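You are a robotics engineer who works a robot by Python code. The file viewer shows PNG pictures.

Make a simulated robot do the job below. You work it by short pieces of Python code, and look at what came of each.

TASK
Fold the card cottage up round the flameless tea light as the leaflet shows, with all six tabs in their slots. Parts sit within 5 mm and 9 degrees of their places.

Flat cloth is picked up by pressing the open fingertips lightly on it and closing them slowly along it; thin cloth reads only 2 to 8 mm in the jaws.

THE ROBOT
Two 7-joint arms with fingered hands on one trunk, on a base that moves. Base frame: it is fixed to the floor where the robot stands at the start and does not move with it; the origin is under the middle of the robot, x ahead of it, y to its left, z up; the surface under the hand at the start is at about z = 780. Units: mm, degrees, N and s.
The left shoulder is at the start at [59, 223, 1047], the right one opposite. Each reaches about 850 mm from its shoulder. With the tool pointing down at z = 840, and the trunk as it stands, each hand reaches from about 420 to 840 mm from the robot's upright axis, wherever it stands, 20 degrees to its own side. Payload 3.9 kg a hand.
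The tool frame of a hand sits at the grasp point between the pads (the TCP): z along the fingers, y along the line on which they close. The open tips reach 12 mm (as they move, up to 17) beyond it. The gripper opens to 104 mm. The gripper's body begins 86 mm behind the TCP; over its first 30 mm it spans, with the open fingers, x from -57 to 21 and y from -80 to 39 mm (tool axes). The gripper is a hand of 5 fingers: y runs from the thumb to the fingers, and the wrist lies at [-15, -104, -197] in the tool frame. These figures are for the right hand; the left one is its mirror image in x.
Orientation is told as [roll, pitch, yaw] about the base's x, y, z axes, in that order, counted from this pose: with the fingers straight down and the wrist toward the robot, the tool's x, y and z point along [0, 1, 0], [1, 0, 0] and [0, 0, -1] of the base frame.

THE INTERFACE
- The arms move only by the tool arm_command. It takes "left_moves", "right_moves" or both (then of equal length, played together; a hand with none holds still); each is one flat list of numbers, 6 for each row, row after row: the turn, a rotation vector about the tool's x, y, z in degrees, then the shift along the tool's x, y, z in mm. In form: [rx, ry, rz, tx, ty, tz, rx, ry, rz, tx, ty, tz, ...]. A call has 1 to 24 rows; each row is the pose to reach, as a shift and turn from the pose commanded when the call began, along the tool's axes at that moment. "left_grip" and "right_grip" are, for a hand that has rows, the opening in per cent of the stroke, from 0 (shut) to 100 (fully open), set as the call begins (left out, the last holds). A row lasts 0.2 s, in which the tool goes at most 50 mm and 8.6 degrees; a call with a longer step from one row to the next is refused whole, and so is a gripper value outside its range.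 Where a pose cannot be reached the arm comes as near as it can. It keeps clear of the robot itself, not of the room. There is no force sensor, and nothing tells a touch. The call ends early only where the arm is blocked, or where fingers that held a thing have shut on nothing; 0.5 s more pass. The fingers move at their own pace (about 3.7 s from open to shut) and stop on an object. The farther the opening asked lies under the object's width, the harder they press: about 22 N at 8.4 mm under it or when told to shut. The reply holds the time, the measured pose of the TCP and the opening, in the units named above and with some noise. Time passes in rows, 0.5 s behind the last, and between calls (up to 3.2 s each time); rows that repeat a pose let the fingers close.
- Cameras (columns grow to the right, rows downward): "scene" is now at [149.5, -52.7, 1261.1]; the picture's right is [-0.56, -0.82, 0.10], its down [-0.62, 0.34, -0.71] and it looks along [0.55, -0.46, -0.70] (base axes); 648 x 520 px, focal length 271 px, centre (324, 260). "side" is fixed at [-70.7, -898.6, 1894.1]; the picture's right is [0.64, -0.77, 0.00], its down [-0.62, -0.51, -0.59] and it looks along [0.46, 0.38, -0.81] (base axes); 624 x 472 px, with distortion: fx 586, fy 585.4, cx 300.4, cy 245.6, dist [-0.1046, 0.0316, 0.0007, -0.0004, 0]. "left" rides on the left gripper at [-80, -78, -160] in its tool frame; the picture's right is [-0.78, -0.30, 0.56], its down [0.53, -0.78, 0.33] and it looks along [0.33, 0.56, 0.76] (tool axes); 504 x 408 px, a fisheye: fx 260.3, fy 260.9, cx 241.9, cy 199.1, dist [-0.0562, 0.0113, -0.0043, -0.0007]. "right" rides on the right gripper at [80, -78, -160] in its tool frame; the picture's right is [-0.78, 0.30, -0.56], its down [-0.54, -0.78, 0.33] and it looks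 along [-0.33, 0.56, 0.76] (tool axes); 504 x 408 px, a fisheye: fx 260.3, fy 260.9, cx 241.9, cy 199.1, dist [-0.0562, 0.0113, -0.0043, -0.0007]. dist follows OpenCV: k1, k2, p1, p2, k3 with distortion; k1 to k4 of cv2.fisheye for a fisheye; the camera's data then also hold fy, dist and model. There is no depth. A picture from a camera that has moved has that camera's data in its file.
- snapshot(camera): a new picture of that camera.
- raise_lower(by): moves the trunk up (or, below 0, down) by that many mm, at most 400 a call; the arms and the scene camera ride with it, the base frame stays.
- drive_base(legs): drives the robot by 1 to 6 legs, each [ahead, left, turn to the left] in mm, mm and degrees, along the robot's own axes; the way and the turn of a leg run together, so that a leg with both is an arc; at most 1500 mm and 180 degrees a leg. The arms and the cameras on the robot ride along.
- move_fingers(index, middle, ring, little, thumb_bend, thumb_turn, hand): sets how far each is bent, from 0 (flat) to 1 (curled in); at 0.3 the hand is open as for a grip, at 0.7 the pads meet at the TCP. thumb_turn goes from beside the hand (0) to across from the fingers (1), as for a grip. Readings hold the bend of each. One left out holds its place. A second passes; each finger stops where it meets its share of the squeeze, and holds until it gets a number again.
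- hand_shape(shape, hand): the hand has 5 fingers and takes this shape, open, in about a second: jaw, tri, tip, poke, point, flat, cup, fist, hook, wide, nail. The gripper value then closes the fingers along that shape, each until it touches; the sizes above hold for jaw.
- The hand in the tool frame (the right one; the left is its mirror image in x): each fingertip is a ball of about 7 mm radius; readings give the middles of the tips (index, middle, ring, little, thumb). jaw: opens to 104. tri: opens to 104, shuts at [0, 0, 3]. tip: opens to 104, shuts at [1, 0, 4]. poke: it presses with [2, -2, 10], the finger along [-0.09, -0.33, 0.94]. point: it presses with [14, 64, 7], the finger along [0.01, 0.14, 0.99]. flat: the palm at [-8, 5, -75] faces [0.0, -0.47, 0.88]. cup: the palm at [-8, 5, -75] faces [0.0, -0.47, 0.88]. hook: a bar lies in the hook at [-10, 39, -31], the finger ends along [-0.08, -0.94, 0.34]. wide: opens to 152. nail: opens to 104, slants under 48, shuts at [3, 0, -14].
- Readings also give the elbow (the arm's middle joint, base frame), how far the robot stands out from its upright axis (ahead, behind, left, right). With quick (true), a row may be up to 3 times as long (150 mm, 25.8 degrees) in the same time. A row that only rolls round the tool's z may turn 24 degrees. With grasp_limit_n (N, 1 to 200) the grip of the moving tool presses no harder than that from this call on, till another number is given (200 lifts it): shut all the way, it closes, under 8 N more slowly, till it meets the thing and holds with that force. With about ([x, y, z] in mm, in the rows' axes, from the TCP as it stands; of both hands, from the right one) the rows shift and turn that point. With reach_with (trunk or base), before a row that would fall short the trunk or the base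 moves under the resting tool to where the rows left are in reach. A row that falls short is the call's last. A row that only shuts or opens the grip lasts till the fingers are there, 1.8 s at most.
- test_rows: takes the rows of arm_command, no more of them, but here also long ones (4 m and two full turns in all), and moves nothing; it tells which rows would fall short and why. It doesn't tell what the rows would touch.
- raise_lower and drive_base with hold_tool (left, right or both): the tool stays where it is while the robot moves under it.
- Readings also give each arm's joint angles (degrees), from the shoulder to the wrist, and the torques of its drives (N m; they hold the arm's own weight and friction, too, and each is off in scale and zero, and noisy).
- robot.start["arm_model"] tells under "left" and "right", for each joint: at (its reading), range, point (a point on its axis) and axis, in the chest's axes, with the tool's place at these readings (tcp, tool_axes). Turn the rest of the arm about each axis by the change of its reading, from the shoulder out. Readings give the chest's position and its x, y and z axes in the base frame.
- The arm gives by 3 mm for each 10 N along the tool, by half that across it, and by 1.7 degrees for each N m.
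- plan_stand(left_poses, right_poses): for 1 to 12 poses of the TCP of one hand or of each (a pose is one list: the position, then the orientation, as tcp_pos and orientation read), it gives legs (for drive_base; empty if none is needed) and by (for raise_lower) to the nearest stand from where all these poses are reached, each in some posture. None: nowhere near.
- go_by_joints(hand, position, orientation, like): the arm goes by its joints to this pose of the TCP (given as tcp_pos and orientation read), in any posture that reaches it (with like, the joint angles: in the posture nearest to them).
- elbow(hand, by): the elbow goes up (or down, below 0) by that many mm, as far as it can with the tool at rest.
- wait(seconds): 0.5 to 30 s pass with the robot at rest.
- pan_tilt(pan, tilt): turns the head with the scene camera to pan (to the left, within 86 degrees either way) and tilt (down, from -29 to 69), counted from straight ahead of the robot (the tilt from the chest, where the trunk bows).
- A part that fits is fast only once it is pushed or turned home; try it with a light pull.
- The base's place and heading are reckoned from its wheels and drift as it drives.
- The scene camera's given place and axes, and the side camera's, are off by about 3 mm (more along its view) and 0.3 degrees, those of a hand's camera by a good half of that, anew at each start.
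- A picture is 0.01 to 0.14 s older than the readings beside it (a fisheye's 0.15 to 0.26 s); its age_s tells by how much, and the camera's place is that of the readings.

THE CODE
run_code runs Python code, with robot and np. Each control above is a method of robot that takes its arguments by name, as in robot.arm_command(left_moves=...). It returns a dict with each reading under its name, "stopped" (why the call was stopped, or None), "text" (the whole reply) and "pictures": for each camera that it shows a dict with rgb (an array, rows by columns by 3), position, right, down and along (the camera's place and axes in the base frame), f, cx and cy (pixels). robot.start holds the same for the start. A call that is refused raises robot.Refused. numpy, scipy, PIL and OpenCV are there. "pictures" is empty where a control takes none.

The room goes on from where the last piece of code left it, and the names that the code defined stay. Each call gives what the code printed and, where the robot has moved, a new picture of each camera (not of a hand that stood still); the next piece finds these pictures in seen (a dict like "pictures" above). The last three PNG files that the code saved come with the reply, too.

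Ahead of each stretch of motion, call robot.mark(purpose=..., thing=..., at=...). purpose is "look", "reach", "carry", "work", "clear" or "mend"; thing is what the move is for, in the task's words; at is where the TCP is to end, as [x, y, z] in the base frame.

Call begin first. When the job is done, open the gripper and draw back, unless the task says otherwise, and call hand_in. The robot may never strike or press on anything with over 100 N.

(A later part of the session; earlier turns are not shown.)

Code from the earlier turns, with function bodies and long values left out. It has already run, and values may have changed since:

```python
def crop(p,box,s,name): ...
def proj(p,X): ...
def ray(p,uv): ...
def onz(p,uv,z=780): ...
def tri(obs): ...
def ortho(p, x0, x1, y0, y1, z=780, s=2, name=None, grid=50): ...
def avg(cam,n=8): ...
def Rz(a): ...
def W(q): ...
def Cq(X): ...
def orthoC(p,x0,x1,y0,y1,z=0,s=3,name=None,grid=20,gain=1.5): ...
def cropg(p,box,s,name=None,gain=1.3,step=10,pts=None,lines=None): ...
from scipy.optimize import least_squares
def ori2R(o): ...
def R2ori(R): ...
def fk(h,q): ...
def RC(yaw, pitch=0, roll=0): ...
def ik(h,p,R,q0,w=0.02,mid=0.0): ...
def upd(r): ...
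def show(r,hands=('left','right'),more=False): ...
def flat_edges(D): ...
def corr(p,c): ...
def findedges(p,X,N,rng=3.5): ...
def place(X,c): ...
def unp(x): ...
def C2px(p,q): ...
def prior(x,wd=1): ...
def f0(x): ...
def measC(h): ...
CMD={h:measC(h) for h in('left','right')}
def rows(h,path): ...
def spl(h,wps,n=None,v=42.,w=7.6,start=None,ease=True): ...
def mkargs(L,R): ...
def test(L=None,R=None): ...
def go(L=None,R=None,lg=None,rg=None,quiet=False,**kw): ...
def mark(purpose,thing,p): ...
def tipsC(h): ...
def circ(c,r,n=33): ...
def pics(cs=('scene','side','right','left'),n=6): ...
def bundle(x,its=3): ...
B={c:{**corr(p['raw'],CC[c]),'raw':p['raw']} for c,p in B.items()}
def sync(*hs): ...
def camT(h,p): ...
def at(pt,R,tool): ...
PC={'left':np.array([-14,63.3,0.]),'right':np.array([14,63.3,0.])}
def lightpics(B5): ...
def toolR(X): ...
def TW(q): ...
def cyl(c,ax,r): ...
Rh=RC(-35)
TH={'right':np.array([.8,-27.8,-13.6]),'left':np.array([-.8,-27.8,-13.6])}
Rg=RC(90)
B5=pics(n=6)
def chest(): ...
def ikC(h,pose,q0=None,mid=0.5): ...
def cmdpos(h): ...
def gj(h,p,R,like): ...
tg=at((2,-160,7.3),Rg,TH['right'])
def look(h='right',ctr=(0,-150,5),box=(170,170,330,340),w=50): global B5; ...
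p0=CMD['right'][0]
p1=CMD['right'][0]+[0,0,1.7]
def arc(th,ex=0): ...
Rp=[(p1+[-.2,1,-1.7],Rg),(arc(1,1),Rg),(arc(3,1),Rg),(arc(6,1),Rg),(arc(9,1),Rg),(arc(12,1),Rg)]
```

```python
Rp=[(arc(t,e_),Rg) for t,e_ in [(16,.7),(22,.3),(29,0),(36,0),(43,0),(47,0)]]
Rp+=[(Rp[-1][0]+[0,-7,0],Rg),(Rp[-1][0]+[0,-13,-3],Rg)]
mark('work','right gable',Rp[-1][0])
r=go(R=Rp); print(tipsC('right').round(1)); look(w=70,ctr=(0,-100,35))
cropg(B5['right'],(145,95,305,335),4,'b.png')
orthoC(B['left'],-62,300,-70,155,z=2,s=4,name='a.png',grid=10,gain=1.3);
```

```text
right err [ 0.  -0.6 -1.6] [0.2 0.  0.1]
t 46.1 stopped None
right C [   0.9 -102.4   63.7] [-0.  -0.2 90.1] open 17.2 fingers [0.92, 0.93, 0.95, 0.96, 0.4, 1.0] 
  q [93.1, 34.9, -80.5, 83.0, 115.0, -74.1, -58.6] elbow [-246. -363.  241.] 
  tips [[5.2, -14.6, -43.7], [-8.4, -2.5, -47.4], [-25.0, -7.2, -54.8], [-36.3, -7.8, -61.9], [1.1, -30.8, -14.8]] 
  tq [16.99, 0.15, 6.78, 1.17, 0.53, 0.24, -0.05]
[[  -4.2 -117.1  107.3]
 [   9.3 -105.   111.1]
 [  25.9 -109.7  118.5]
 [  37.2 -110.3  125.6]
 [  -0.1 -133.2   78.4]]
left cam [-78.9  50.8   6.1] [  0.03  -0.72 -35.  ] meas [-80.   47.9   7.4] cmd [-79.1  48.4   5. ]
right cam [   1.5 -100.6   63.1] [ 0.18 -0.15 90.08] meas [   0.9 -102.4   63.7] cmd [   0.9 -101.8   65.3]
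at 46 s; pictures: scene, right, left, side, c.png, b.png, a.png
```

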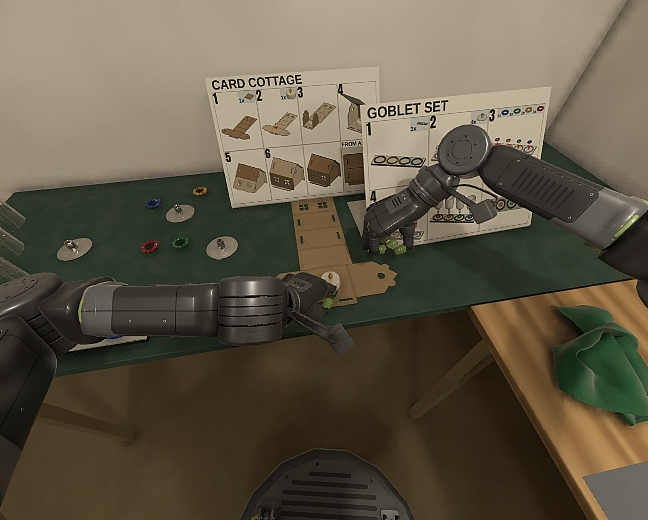

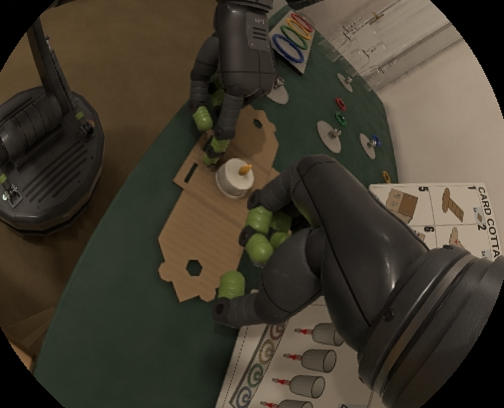

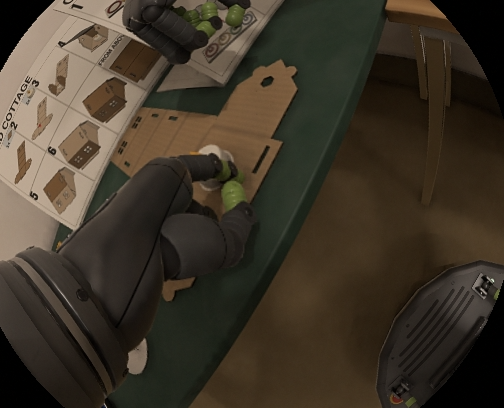

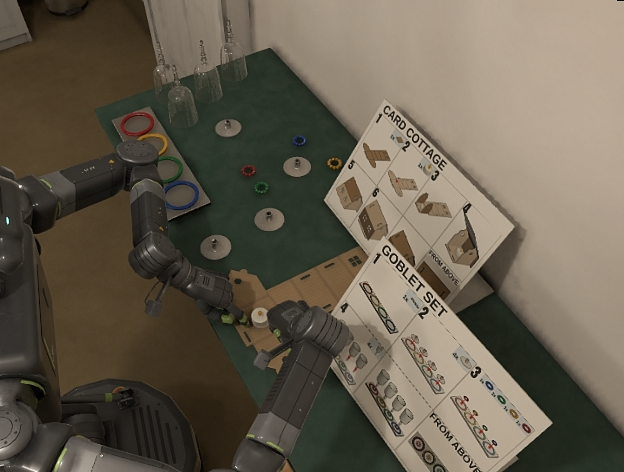

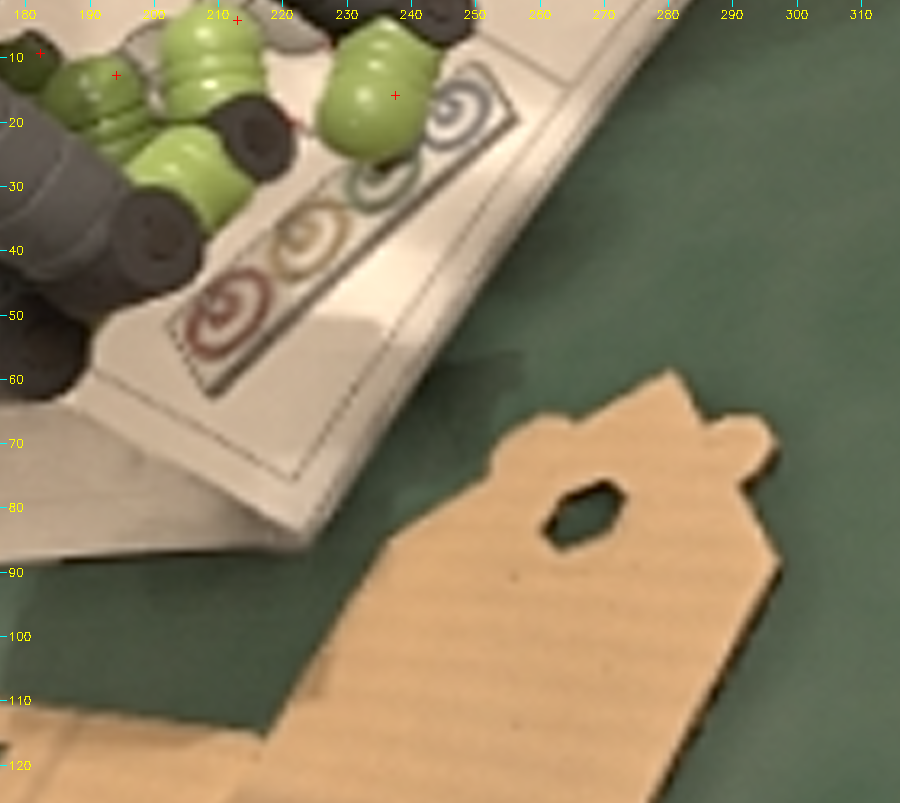

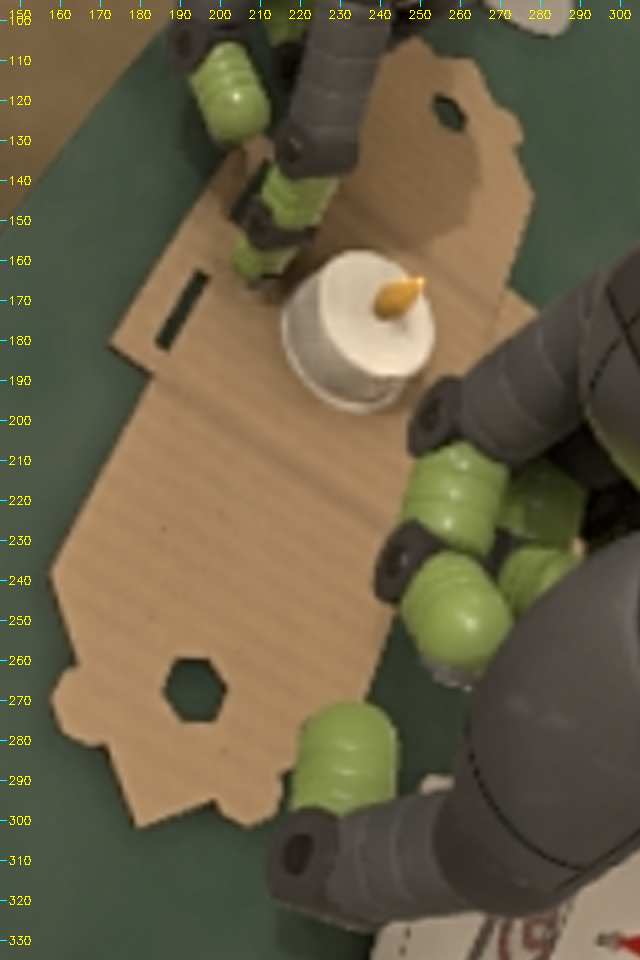

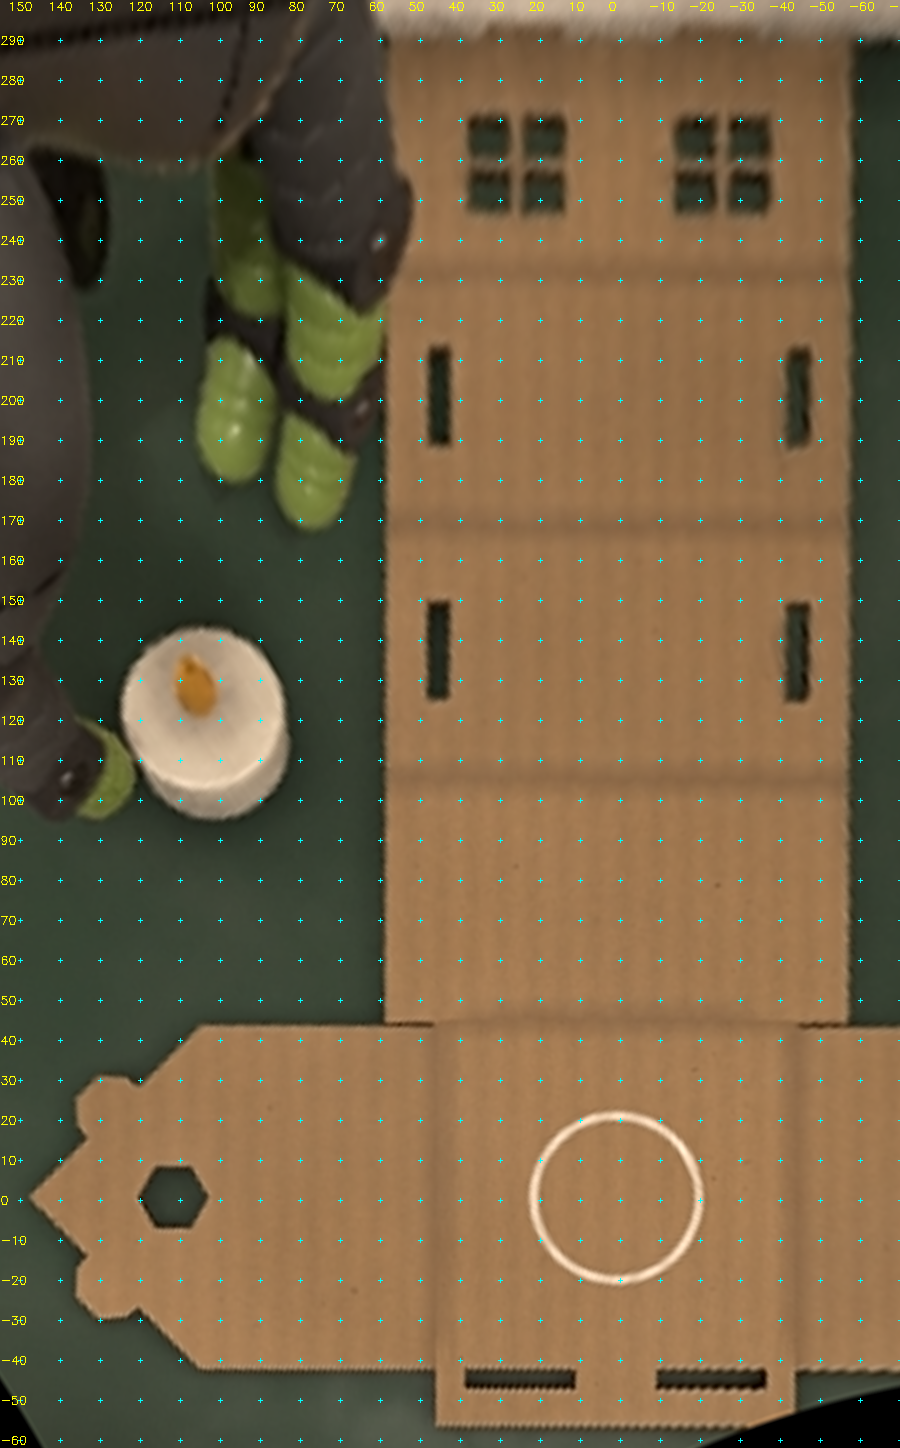

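```python
pk=Cq(onz(B5['right'],(179.2,301.8),781.7)); print(pk.round(1),Cq(onz(B5['left'],(280.3,58.4),781.7)).round(1))
NK={'right':np.array([.8,-23.7,-8.3]),'left':np.array([-.8,-23.7,-8.3])}
def garc(th,pre,pitch=0,x=0.,yh=-44.6,sg=-1):
    t=np.radians(th); rr=102-pre; h='right' if sg<0 else 'left'
    return at((x,yh+sg*rr*np.cos(t),1.5+rr*np.sin(t)),RC(-90*sg,pitch),NK[h])
a0=garc(0,3)[0]; print(a0)
Rp=spl('right',[(a0+[1.5,-12,30],Rg),(a0+[1.5,-12,4],Rg)],n=5)+[(a0+d,Rg) for d in [(1.3,-10.5,-1),(.8,-7,-1.3),(.4,-3.5,-1.3),(0,-1.3,-1.3),(0,0,-1.3)]]
mark('mend','right gable',Rp[-1][0])
r=go(R=Rp)
Rp=[garc(t,pre,pi) for t,pre,pi in [(1.5,3,0),(4,3,0),(9,3,0),(16,3,0),(24,3,0),(33,2.9,1),(42,2.8,3),(51,2.7,5),(60,2.6,7),(69,2.5,9),(77,2.4,11),(84,2.3,12.5),(89,2.3,13.5),(92,2.3,14)]]
test(R=Rp)
mark('work','right gable',Rp[-1][0])
r=go(R=Rp); print(tipsC('right').round(1)); look(w=90,ctr=(0,-60,60))
cropg(B5['right'],(145,135,305,355),4,'b.png');
```

```text
[  -2.4 -147.1    1.7] [   0.8 -144.6    1.7]
[   0.8 -119.9   -6.8]
right err [ 0.1 -0.7  1.7] [ 0.  -0.2  0.1]
t 48.6 stopped None
right C [   0.9 -120.6   -6.4] [-0.2  0.  90.1] open 17.3 fingers [0.92, 0.93, 0.95, 0.96, 0.4, 1.0] 
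  q [86.6, 35.8, -82.4, 80.3, 112.6, -70.0, -65.5] elbow [-251. -365.  209.] 
  tips [[5.2, -14.6, -43.7], [-8.4, -2.5, -47.4], [-25.0, -7.2, -54.8], [-36.3, -7.8, -61.9], [1.1, -30.8, -14.8]] 
  tq [15.06, -1.66, 5.44, 2.18, 0.78, 0.45, 0.0]
every row is in reach
right fingertips at the last pose, as now bent (base frame): [[344.0, -460.0, 913.0], [362.0, -453.0, 914.0], [376.0, -460.0, 922.0], [386.0, -463.0, 929.0], [341.0, -481.0, 889.0]]
right err [-0.   1.9  3.1] [0.1 0.  0.2]
t 51.9 stopped None
right C [  0.8 -18.2  90.5] [ 0.  13.9 90.2] open 17.4 fingers [0.92, 0.93, 0.95, 0.96, 0.41, 1.0] 
  q [102.4, 19.8, -86.6, 82.8, 106.8, -76.8, -40.8] elbow [-192. -294.  284.] 
  tips [[5.2, -14.6, -43.7], [-8.4, -2.5, -47.4], [-25.0, -7.2, -54.8], [-36.3, -7.8, -61.9], [1.1, -30.8, -14.8]] 
  tq [15.04, -0.97, 5.17, 0.19, 0.18, 0.3, 0.0]
[[ -4.4 -21.9 136.4]
 [  9.2  -9.2 137.1]
 [ 25.8 -12.  145.4]
 [ 37.1 -10.8 152.5]
 [ -0.2 -44.6 112.3]]
left cam [-78.4  51.6   6.4] [  0.04  -0.8  -34.86] meas [-79.4  49.3   5.9] cmd [-79.1  48.4   5. ]
right cam [  1.4 -17.9  89.5] [ 0.15 13.97 90.2 ] meas [  0.8 -18.2  90.5] cmd [  0.8 -20.1  87.4]
at 52 s; pictures: scene, right, side, c.png, b.png
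```

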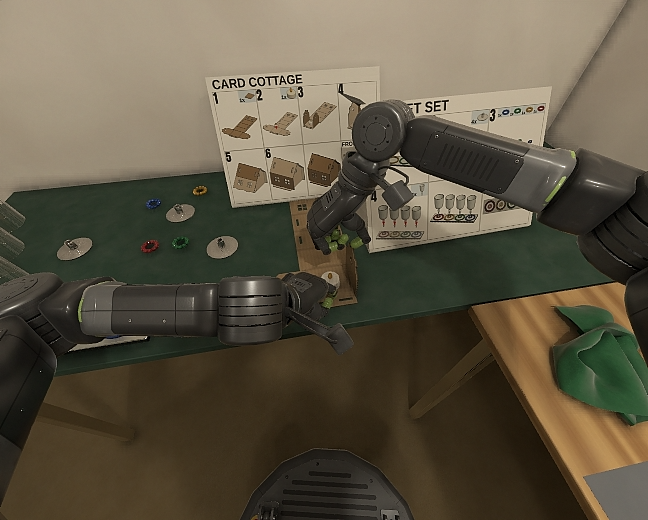

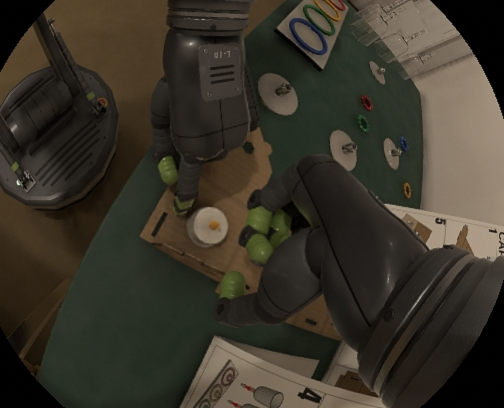

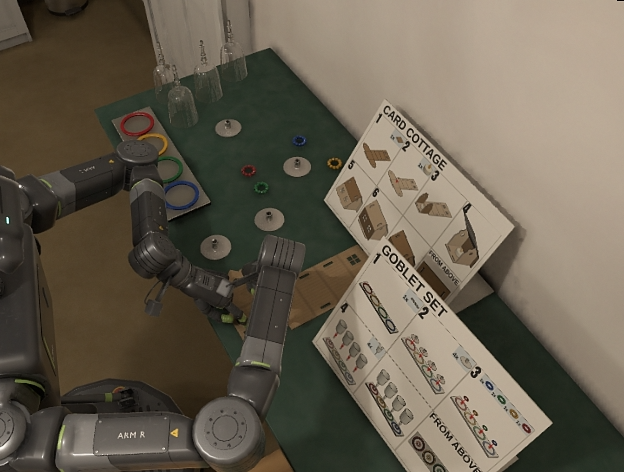

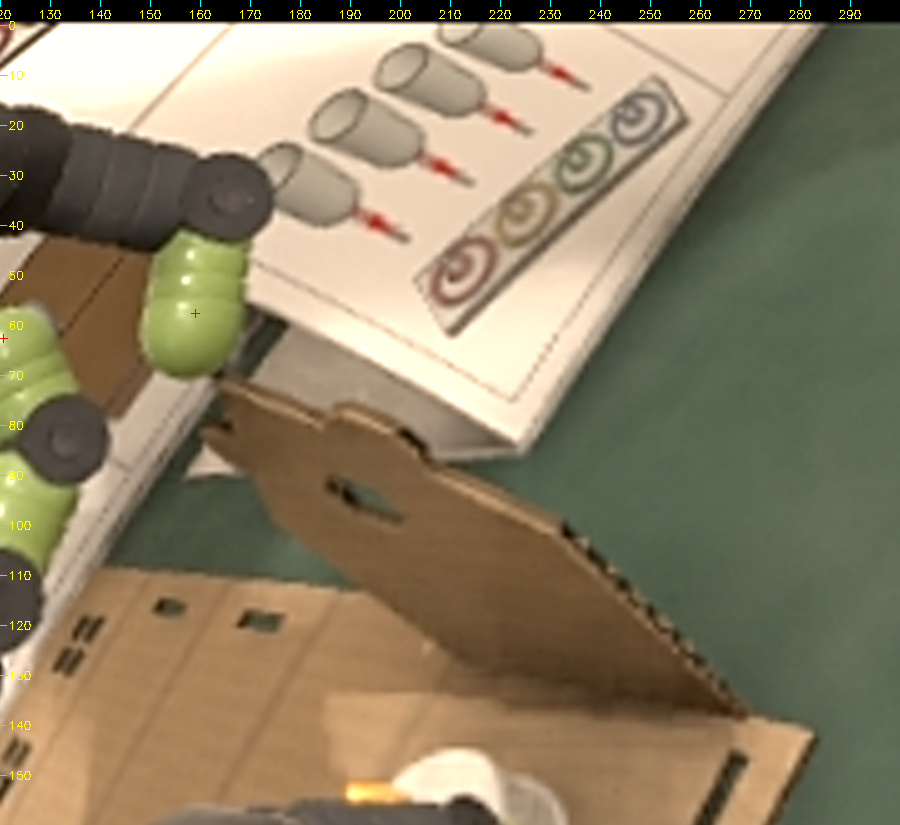

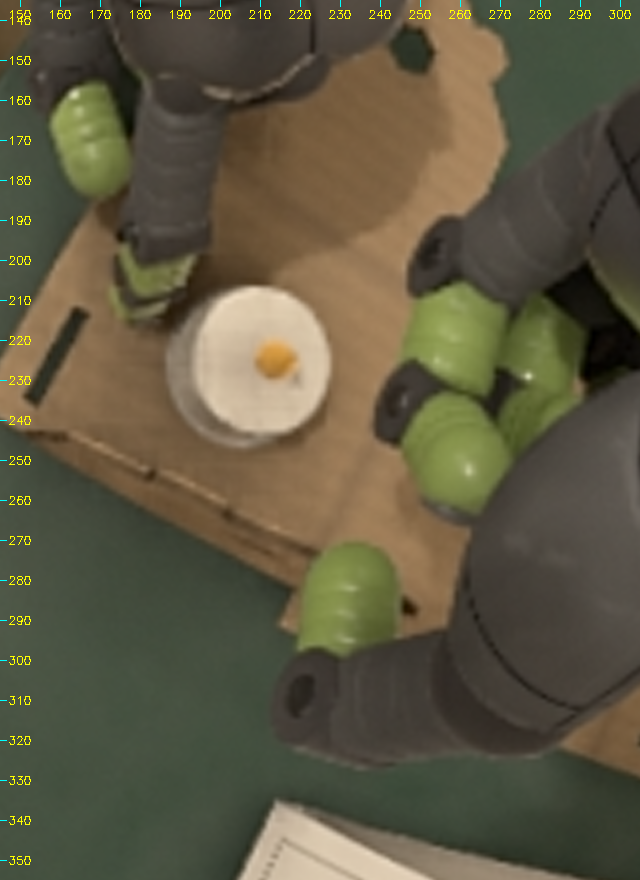

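```python
TK=1.6; XH=[44.2,104.6,168.0,231.4,291.8]
gab=np.array([(-43,0),(-43,59),(-28.5,73.5),(-30.3,78),(-29.8,84),(-24,89.8),(-18.5,90),(-14.5,87.3),(0,101.9)]); gab=np.r_[gab,gab[-2::-1]*[-1,1]]
hexh=np.array([(8.7*np.sin(a),66.5+8.7*np.cos(a)) for a in np.radians(np.arange(0,361,60))])
def rect(a,b,c_,d): return np.array([(a,c_),(b,c_),(b,d),(a,d),(a,c_)],float)
def frames(m):
    # m: x,y,yaw,gl,gr,a1,a2,a3,a4 ; each frame: origin,u,v,n (n = inner face)
    F={}; Z=np.array([0,0,1.]); X_=np.array([1.,0,0]); Y=np.array([0,1.,0])
    F['floor']=(np.array([0,0,TK/2]),X_,Y,Z)
    for k,sg,a in(('gl',1,m[3]),('gr',-1,m[4])):
        a=np.radians(a); F[k]=(np.array([0,45*sg,TK/2]),X_,np.array([0,sg*np.cos(a),np.sin(a)]),np.array([0,-sg*np.sin(a),np.cos(a)]))
    o=np.array([XH[0],0,TK/2]); a=0
    for i,k in enumerate(['back','r1','r2','front']):
        a+=np.radians(m[5+i]); u=np.array([np.cos(a),0,np.sin(a)]); F[k]=(o,u,Y,np.array([-np.sin(a),0,np.cos(a)])); o=o+u*(XH[i+1]-XH[i])
    R=Rz(m[2]); t=np.array([m[0],m[1],0])
    return {k:(R@o+t,R@u,R@v,R@n) for k,(o,u,v,n) in F.items()}
POLY={'floor':[rect(-57,44.2,-45,45),rect(-47.7,-42.7,10,38),rect(-47.7,-42.7,-38,-10)],'gl':[gab,hexh],'gr':[gab,hexh],'back':[rect(0,60.4,-58,58)],
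 'r1':[rect(0,63.4,-58,58),rect(19.5,44.3,42,47.8),rect(19.5,44.3,-47.8,-42)],'r2':[rect(0,63.4,-58,58),rect(19.5,44.3,42,47.8),rect(19.5,44.3,-47.8,-42)],
 'front':[rect(0,60,-58,58),rect(14.5,39,13,37.5),rect(14.5,39,-37.5,-13)]}
def wire(m,side=0,keys=None):
    F=frames(m); return [W(F[k][0]+P_[:,:1]*F[k][1]+P_[:,1:]*F[k][2]+(side if k!='floor' else 1)*TK/2*F[k][3]) for k in (keys or POLY) for P_ in POLY[k]]
def mp(m,k,u,v,s=0): o,a,b,n=frames(m)[k]; return o+u*a+v*b+s*TK/2*n
def fitpts(m,free,obs,Bx,sd=1.2):
    # obs: (cam,panel,u,v,side,px); each camera may shift a little
    cs_=sorted({o[0] for o in obs}); m=np.array(m,float)
    def un(x_):
        mm=m.copy(); mm[free]=x_[:len(free)]; return mm,{c:{**Bx[c],'position':Bx[c]['position']+x_[len(free)+3*i:len(free)+3*i+3]} for i,c in enumerate(cs_)}
    def f(x_):
        mm,cam=un(x_); return np.r_[np.concatenate([(proj(cam[c],W(mp(mm,k,u,v,s)))-px)/.5 for c,k,u,v,s,px in obs]),x_[len(free):]/sd]
    rr=least_squares(f,np.r_[m[free],np.zeros(3*len(cs_))]); mm,cam=un(rr.x)
    print('fit',mm.round(1),'sd',np.sqrt(np.diag(np.linalg.inv(rr.jac.T@rr.jac)))[:len(free)].round(2),'res',(rr.fun[:2*len(obs)]*.5).round(1)); return mm,cam
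Bup=B5
p0,R_=CMD['right']
mark('work','right gable',p0+[0,-22,8])
r=go(R=[(p0+[0,-1,5],R_),(p0+[0,-8,9],RC(90,11)),(p0+[0,-22,11],RC(90,6))]); print(tipsC('right').round(1))
look(w=90,ctr=(0,-60,60))
cropg(B5['right'],(125,135,305,375),4,'b.png');
```

```text
right err [ 0.1 -0.  -0.6] [-0.1 -0.   0. ]
t 53.0 stopped None
right C [  0.9 -42.1  97.8] [ 0.   6.1 90. ] open 17.4 fingers [0.92, 0.93, 0.95, 0.96, 0.41, 1.0] 
  q [99.2, 26.2, -82.2, 84.1, 110.7, -75.4, -46.4] elbow [-212. -324.  266.] 
  tips [[5.2, -14.6, -43.7], [-8.4, -2.5, -47.4], [-25.0, -7.2, -54.8], [-36.3, -7.8, -61.9], [1.1, -30.8, -14.8]] 
  tq [16.62, -1.06, 6.63, 0.34, 0.37, 0.26, -0.06]
[[ -4.3 -52.  142.8]
 [  9.3 -39.6 145.2]
 [ 25.9 -43.5 153.1]
 [ 37.2 -43.3 160.2]
 [ -0.2 -71.2 115.8]]
left cam [-78.   48.9   6.5] [ -0.02  -0.67 -35.01] meas [-79.4  48.8   5.8] cmd [-79.1  48.4   5. ]
right cam [  1.5 -42.   97. ] [ 0.04  6.1  90.05] meas [  0.9 -42.1  97.8] cmd [  0.8 -42.1  98.4]
at 53 s; pictures: scene, right, left, side, c.png, b.png
```

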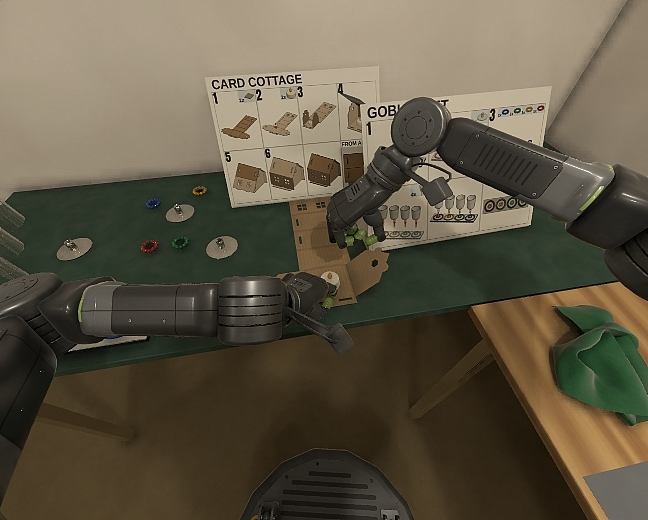

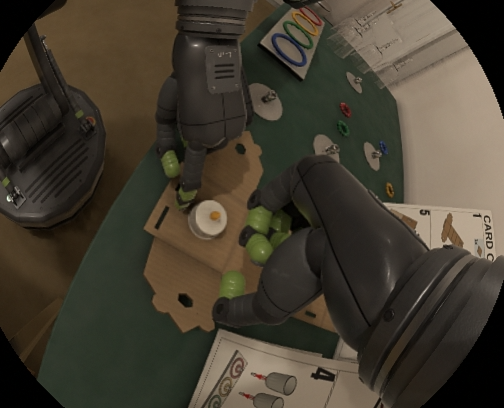

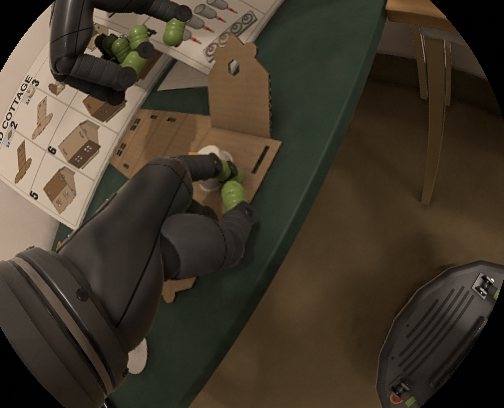

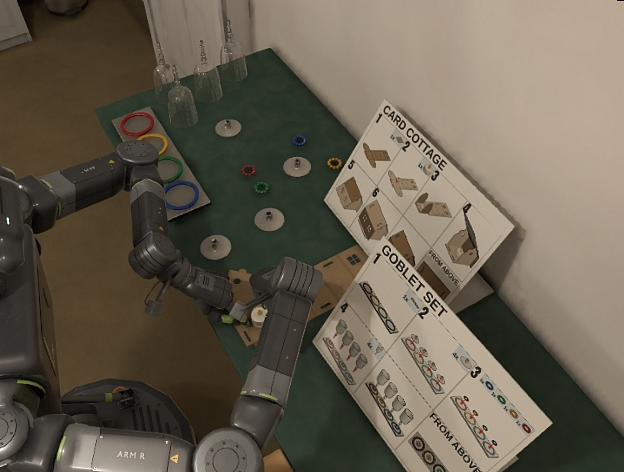

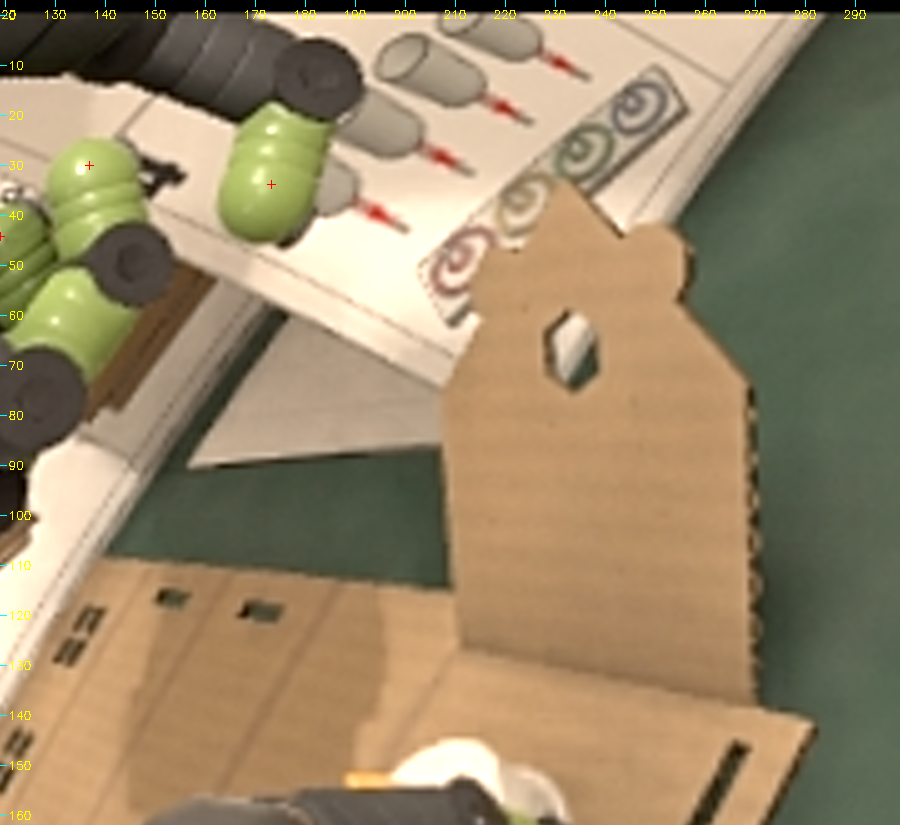

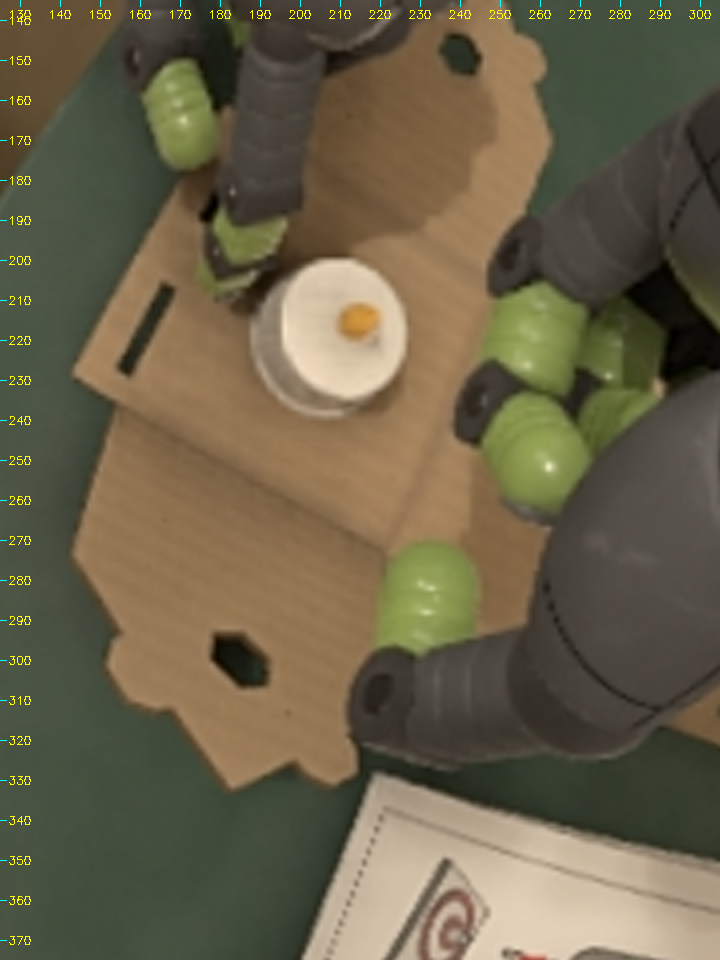

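```python
obs=[('left','gr',0,101.9,1,(231,31.8)),('left','gr',-43,59,1,(268.5,73.5)),('left','gr',43,59,1,(207.3,76)),('left','gr',0,66.5,1,(233.3,67.3)),('left','floor',-57,-45,1,(281.7,141.3)),('left','floor',44,-44.5,1,(211.5,126.7)),
('right','gr',0,101.9,1,(182.7,332.5)),('right','gr',-43,59,1,(143.3,273.5)),('right','gr',0,66.5,1,(185,300)),('right','floor',-57,-45,1,(143.5,228.5)),('right','gl',0,66.5,1,(240,148.5))]
M,cam=fitpts([0,0,0,0,45,0,0,0,0],[0,1,2,4],obs,B5)
obs=[('left','gr',0,101.9,1,(164,71.8)),('left','gr',-43,59,1,(231,101)),('left','gr',0,66.5,1,(192.7,95)),('left','floor',-57,-45,1,(282,141.3))]
fitpts([*M[:4],90,0,0,0,0],[4],obs,Bup)
B6=pics(n=4)
cropg(B6['left'],(120,0,300,170),5,'a.png',lines=wire(M,1));
```

```text
fit [ 0.5  1.4  0.5  0.  43.3  0.   0.   0.   0. ] sd [0.94 0.91 0.17 0.36] res [ 0.7  0.8 -0.3 -0.  -0.1 -0.3  0.2 -0.6  0.5  0.1 -1.1  0.   0.6 -0.2 -0.3 -0.8  0.3  0.6 -0.7  0.3  0.3  0.1]
fit [ 0.5  1.4  0.5  0.  91.   0.   0.   0.   0. ] sd [0.34] res [-0.5 -0.3  0.   0.2  0.2 -0.2  0.5 -0.2]
at 53 s; pictures: a.png
```

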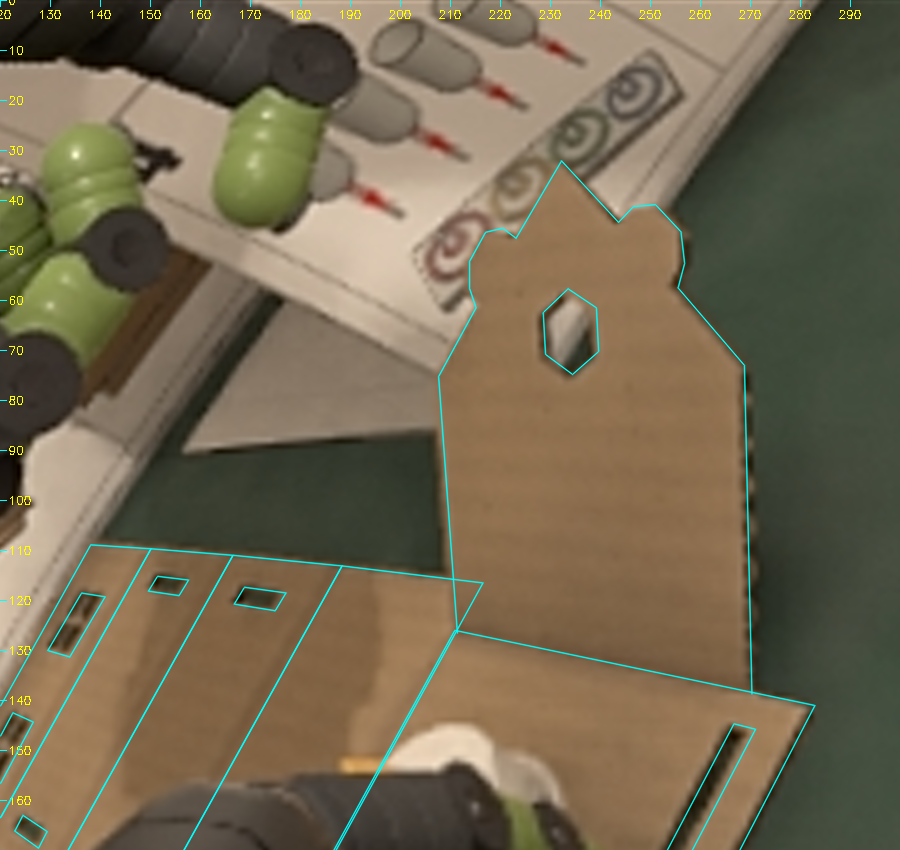

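```python
Lp=[at(p,Rh,PC['left']) for p in [(-35.5,.5,13),(-43,4,16),(-50,6,13),(-50,6,8),(-50,6,5)]]
Rp=spl('right',[((14,-235,85),Rg)],n=6)
mark('reach','right gable',Rp[-1][0])
r=go(Lp,Rp)
r=robot.move_fingers(index=0.04,hand='right'); show(r,['right']); print(tipsC('right').round(1))
```

```text
left err [0.2 0.3 1.4] [-0.4 -0.6  0. ]
right err [-1.5  1.1 -1. ] [0.2 0.  0.2]
t 54.6 stopped None
left C [-93.6  54.1   6.4] [  0.   -0.7 -35. ] open 0.3 point [0.28, 1.0, 1.0, 1.0, 0.99, 0.87] 
  q [74.6, 35.4, -79.6, 135.4, 36.0, -89.2, 70.8] elbow [-96. 418. 152.] 
  tips [[-13.6, 62.9, -0.9], [9.4, -7.3, -56.7], [25.0, -10.0, -63.7], [37.0, -9.8, -67.2], [-18.2, 31.0, -27.2]] 
  tq [10.06, 1.43, 4.51, 3.03, -0.27, 0.37, -0.06]
right C [  12.5 -233.9   84. ] [-0.  -0.2 90.2] open 17.4 fingers [0.92, 0.93, 0.95, 0.96, 0.41, 1.0] 
  q [94.9, 41.5, -78.2, 68.1, 119.4, -87.3, -75.6] elbow [-270. -387.  250.] 
  tips [[5.2, -14.6, -43.7], [-8.4, -2.5, -47.4], [-25.0, -7.2, -54.8], [-36.3, -7.8, -61.9], [1.1, -30.8, -14.8]] 
  tq [17.01, -0.6, 6.03, 0.8, 0.55, 0.03, -0.03]
t 55.9 stopped None
right C [  12.  -232.8   82.8] [ 0.   0.  90.1] open 18.7 fingers [0.77, 0.93, 0.95, 0.96, 0.41, 1.0] 
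  q [95.0, 41.4, -78.3, 68.3, 119.2, -87.3, -75.4] elbow [-271. -388.  250.] 
  tips [[5.4, 3.1, -16.2], [-8.4, -2.5, -47.4], [-25.0, -7.2, -54.8], [-36.3, -7.8, -61.9], [1.1, -30.8, -14.8]] 
  tq [16.74, 0.59, 5.87, 1.11, 0.62, 0.19, -0.04]
[[   6.6 -229.7   99. ]
 [  20.5 -235.2  130.2]
 [  37.1 -239.9  137.6]
 [  48.4 -240.5  144.7]
 [  11.  -263.6   97.6]]
at 56 s; pictures: scene, right, left, side
```

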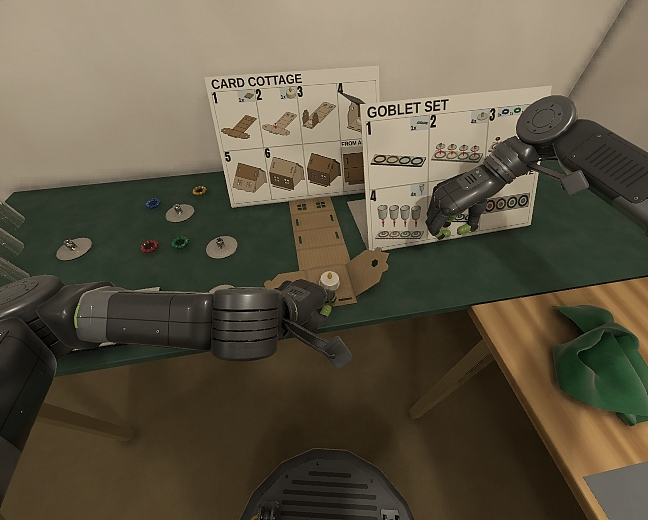

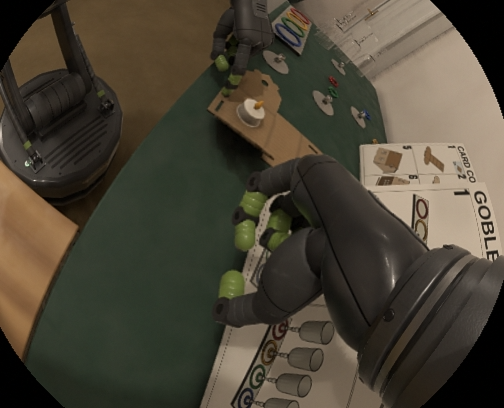

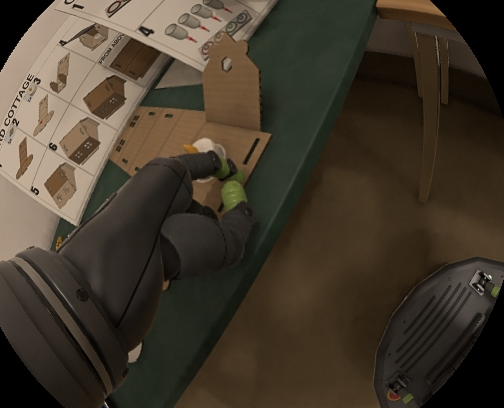

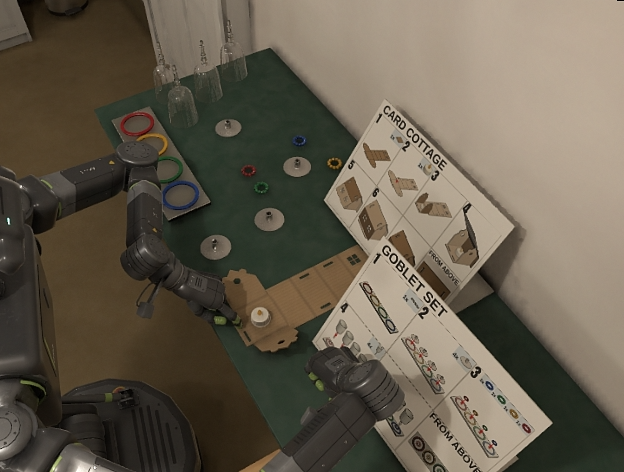

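```python
print(r['text'][:300])
r=robot.wait(seconds=1.0); show(r,['right']); print(tipsC('right').round(1))
```

```text
time: 55.9
left_tcp_pos: [287.0, -355.5, 786.1]
left_orientation: [0.1, -0.8, -54.9]
left_opening: 95.8
left_shape: point
left_bend: [0.28, 1.0, 1.0, 1.0, 0.99, 0.87]
left_fingertips: [[-14.0, 63.0, -1.4], [9.4, -7.3, -56.7], [25.0, -10.0, -63.7], [37.0, -9.8, -67.2], [-18.2, 31.0, -27.2]]
left_join
t 56.9 stopped None
right C [  12.1 -232.9   82.6] [ 0.   0.  90.1] open 53.0 fingers [0.5, 0.93, 0.95, 0.96, 0.41, 1.0] 
  q [95.0, 41.4, -78.3, 68.2, 119.2, -87.3, -75.5] elbow [-271. -388.  250.] 
  tips [[7.0, 37.2, -3.1], [-8.4, -2.5, -47.4], [-25.0, -7.2, -54.8], [-36.3, -7.8, -61.9], [1.1, -30.8, -14.8]] 
  tq [16.97, -0.73, 6.2, 0.89, 0.65, 0.13, -0.05]
[[   5.  -195.8   85.7]
 [  20.5 -235.4  130. ]
 [  37.1 -240.1  137.4]
 [  48.4 -240.7  144.5]
 [  11.1 -263.7   97.4]]
at 57 s; pictures: scene, right, left, side
```

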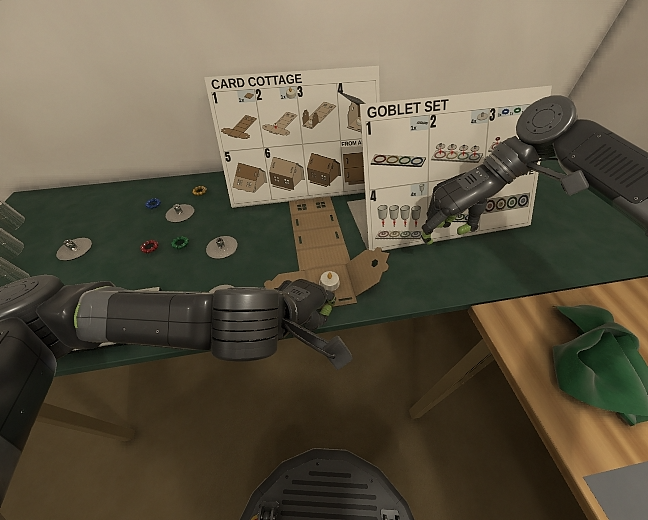

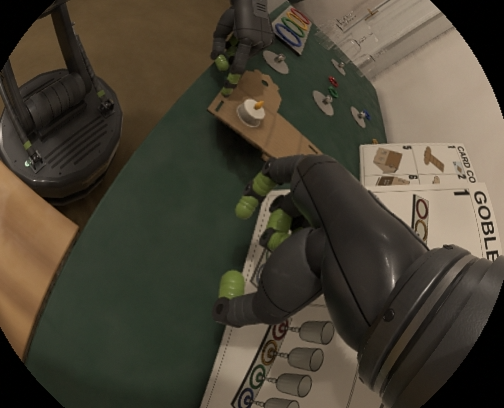

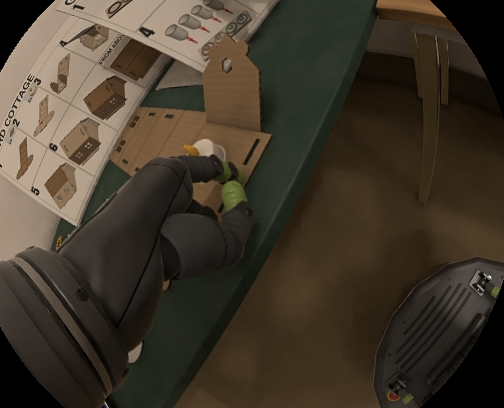

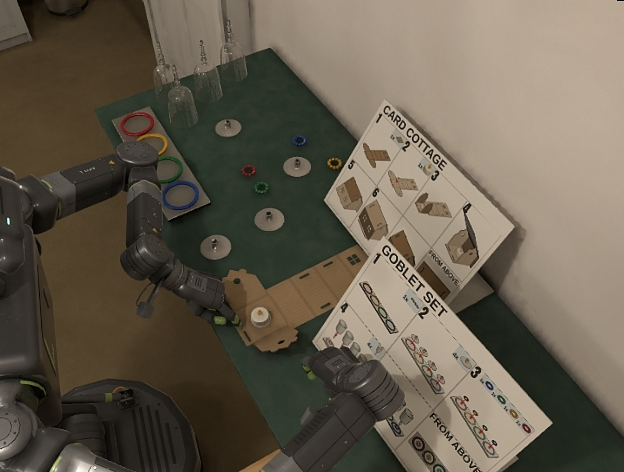

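```python
mark('reach','right gable',(12,-232,22))
r=go(R=spl('right',[((12,-234,35),Rg),((12,-230,22),Rg)],n=8)); print(tipsC('right').round(1))
look(w=90,ctr=(0,-100,50),box=(170,60,340,240))
cropg(B5['left'],(120,0,300,170),5,'c.png',lines=wire(M,1),pts=W(tipsC('right')));
```

```text
right err [-1.1  0.3 -1.3] [0.  0.  0.1]
t 59.1 stopped None
right C [  10.9 -229.7   20.7] [ 0.   0.  90.1] open 103.6 fingers [0.08, 0.93, 0.95, 0.96, 0.41, 1.0] 
  q [88.4, 41.1, -78.2, 68.4, 116.5, -82.4, -78.7] elbow [-273. -388.  219.] 
  tips [[10.9, 88.7, -17.3], [-8.4, -2.5, -47.4], [-25.0, -7.2, -54.8], [-36.3, -7.8, -61.9], [1.1, -30.8, -14.8]] 
  tq [16.72, 1.16, 6.13, 1.76, 0.67, 0.09, -0.04]
[[  -0.2 -141.    38. ]
 [  19.3 -232.1   68.1]
 [  35.9 -236.8   75.5]
 [  47.2 -237.4   82.6]
 [   9.9 -260.5   35.5]]
left cam [-93.9  54.3   7.1] [  0.1   -0.75 -34.94] meas [-93.2  53.8   6.5] cmd [-93.8  53.8   5. ]
right cam [  12.2 -230.    20.7] [ 0.11  0.12 90.06] meas [  10.9 -229.7   20.7] cmd [  12. -230.   22.]
at 59 s; pictures: scene, right, left, side, b.png, c.png
```

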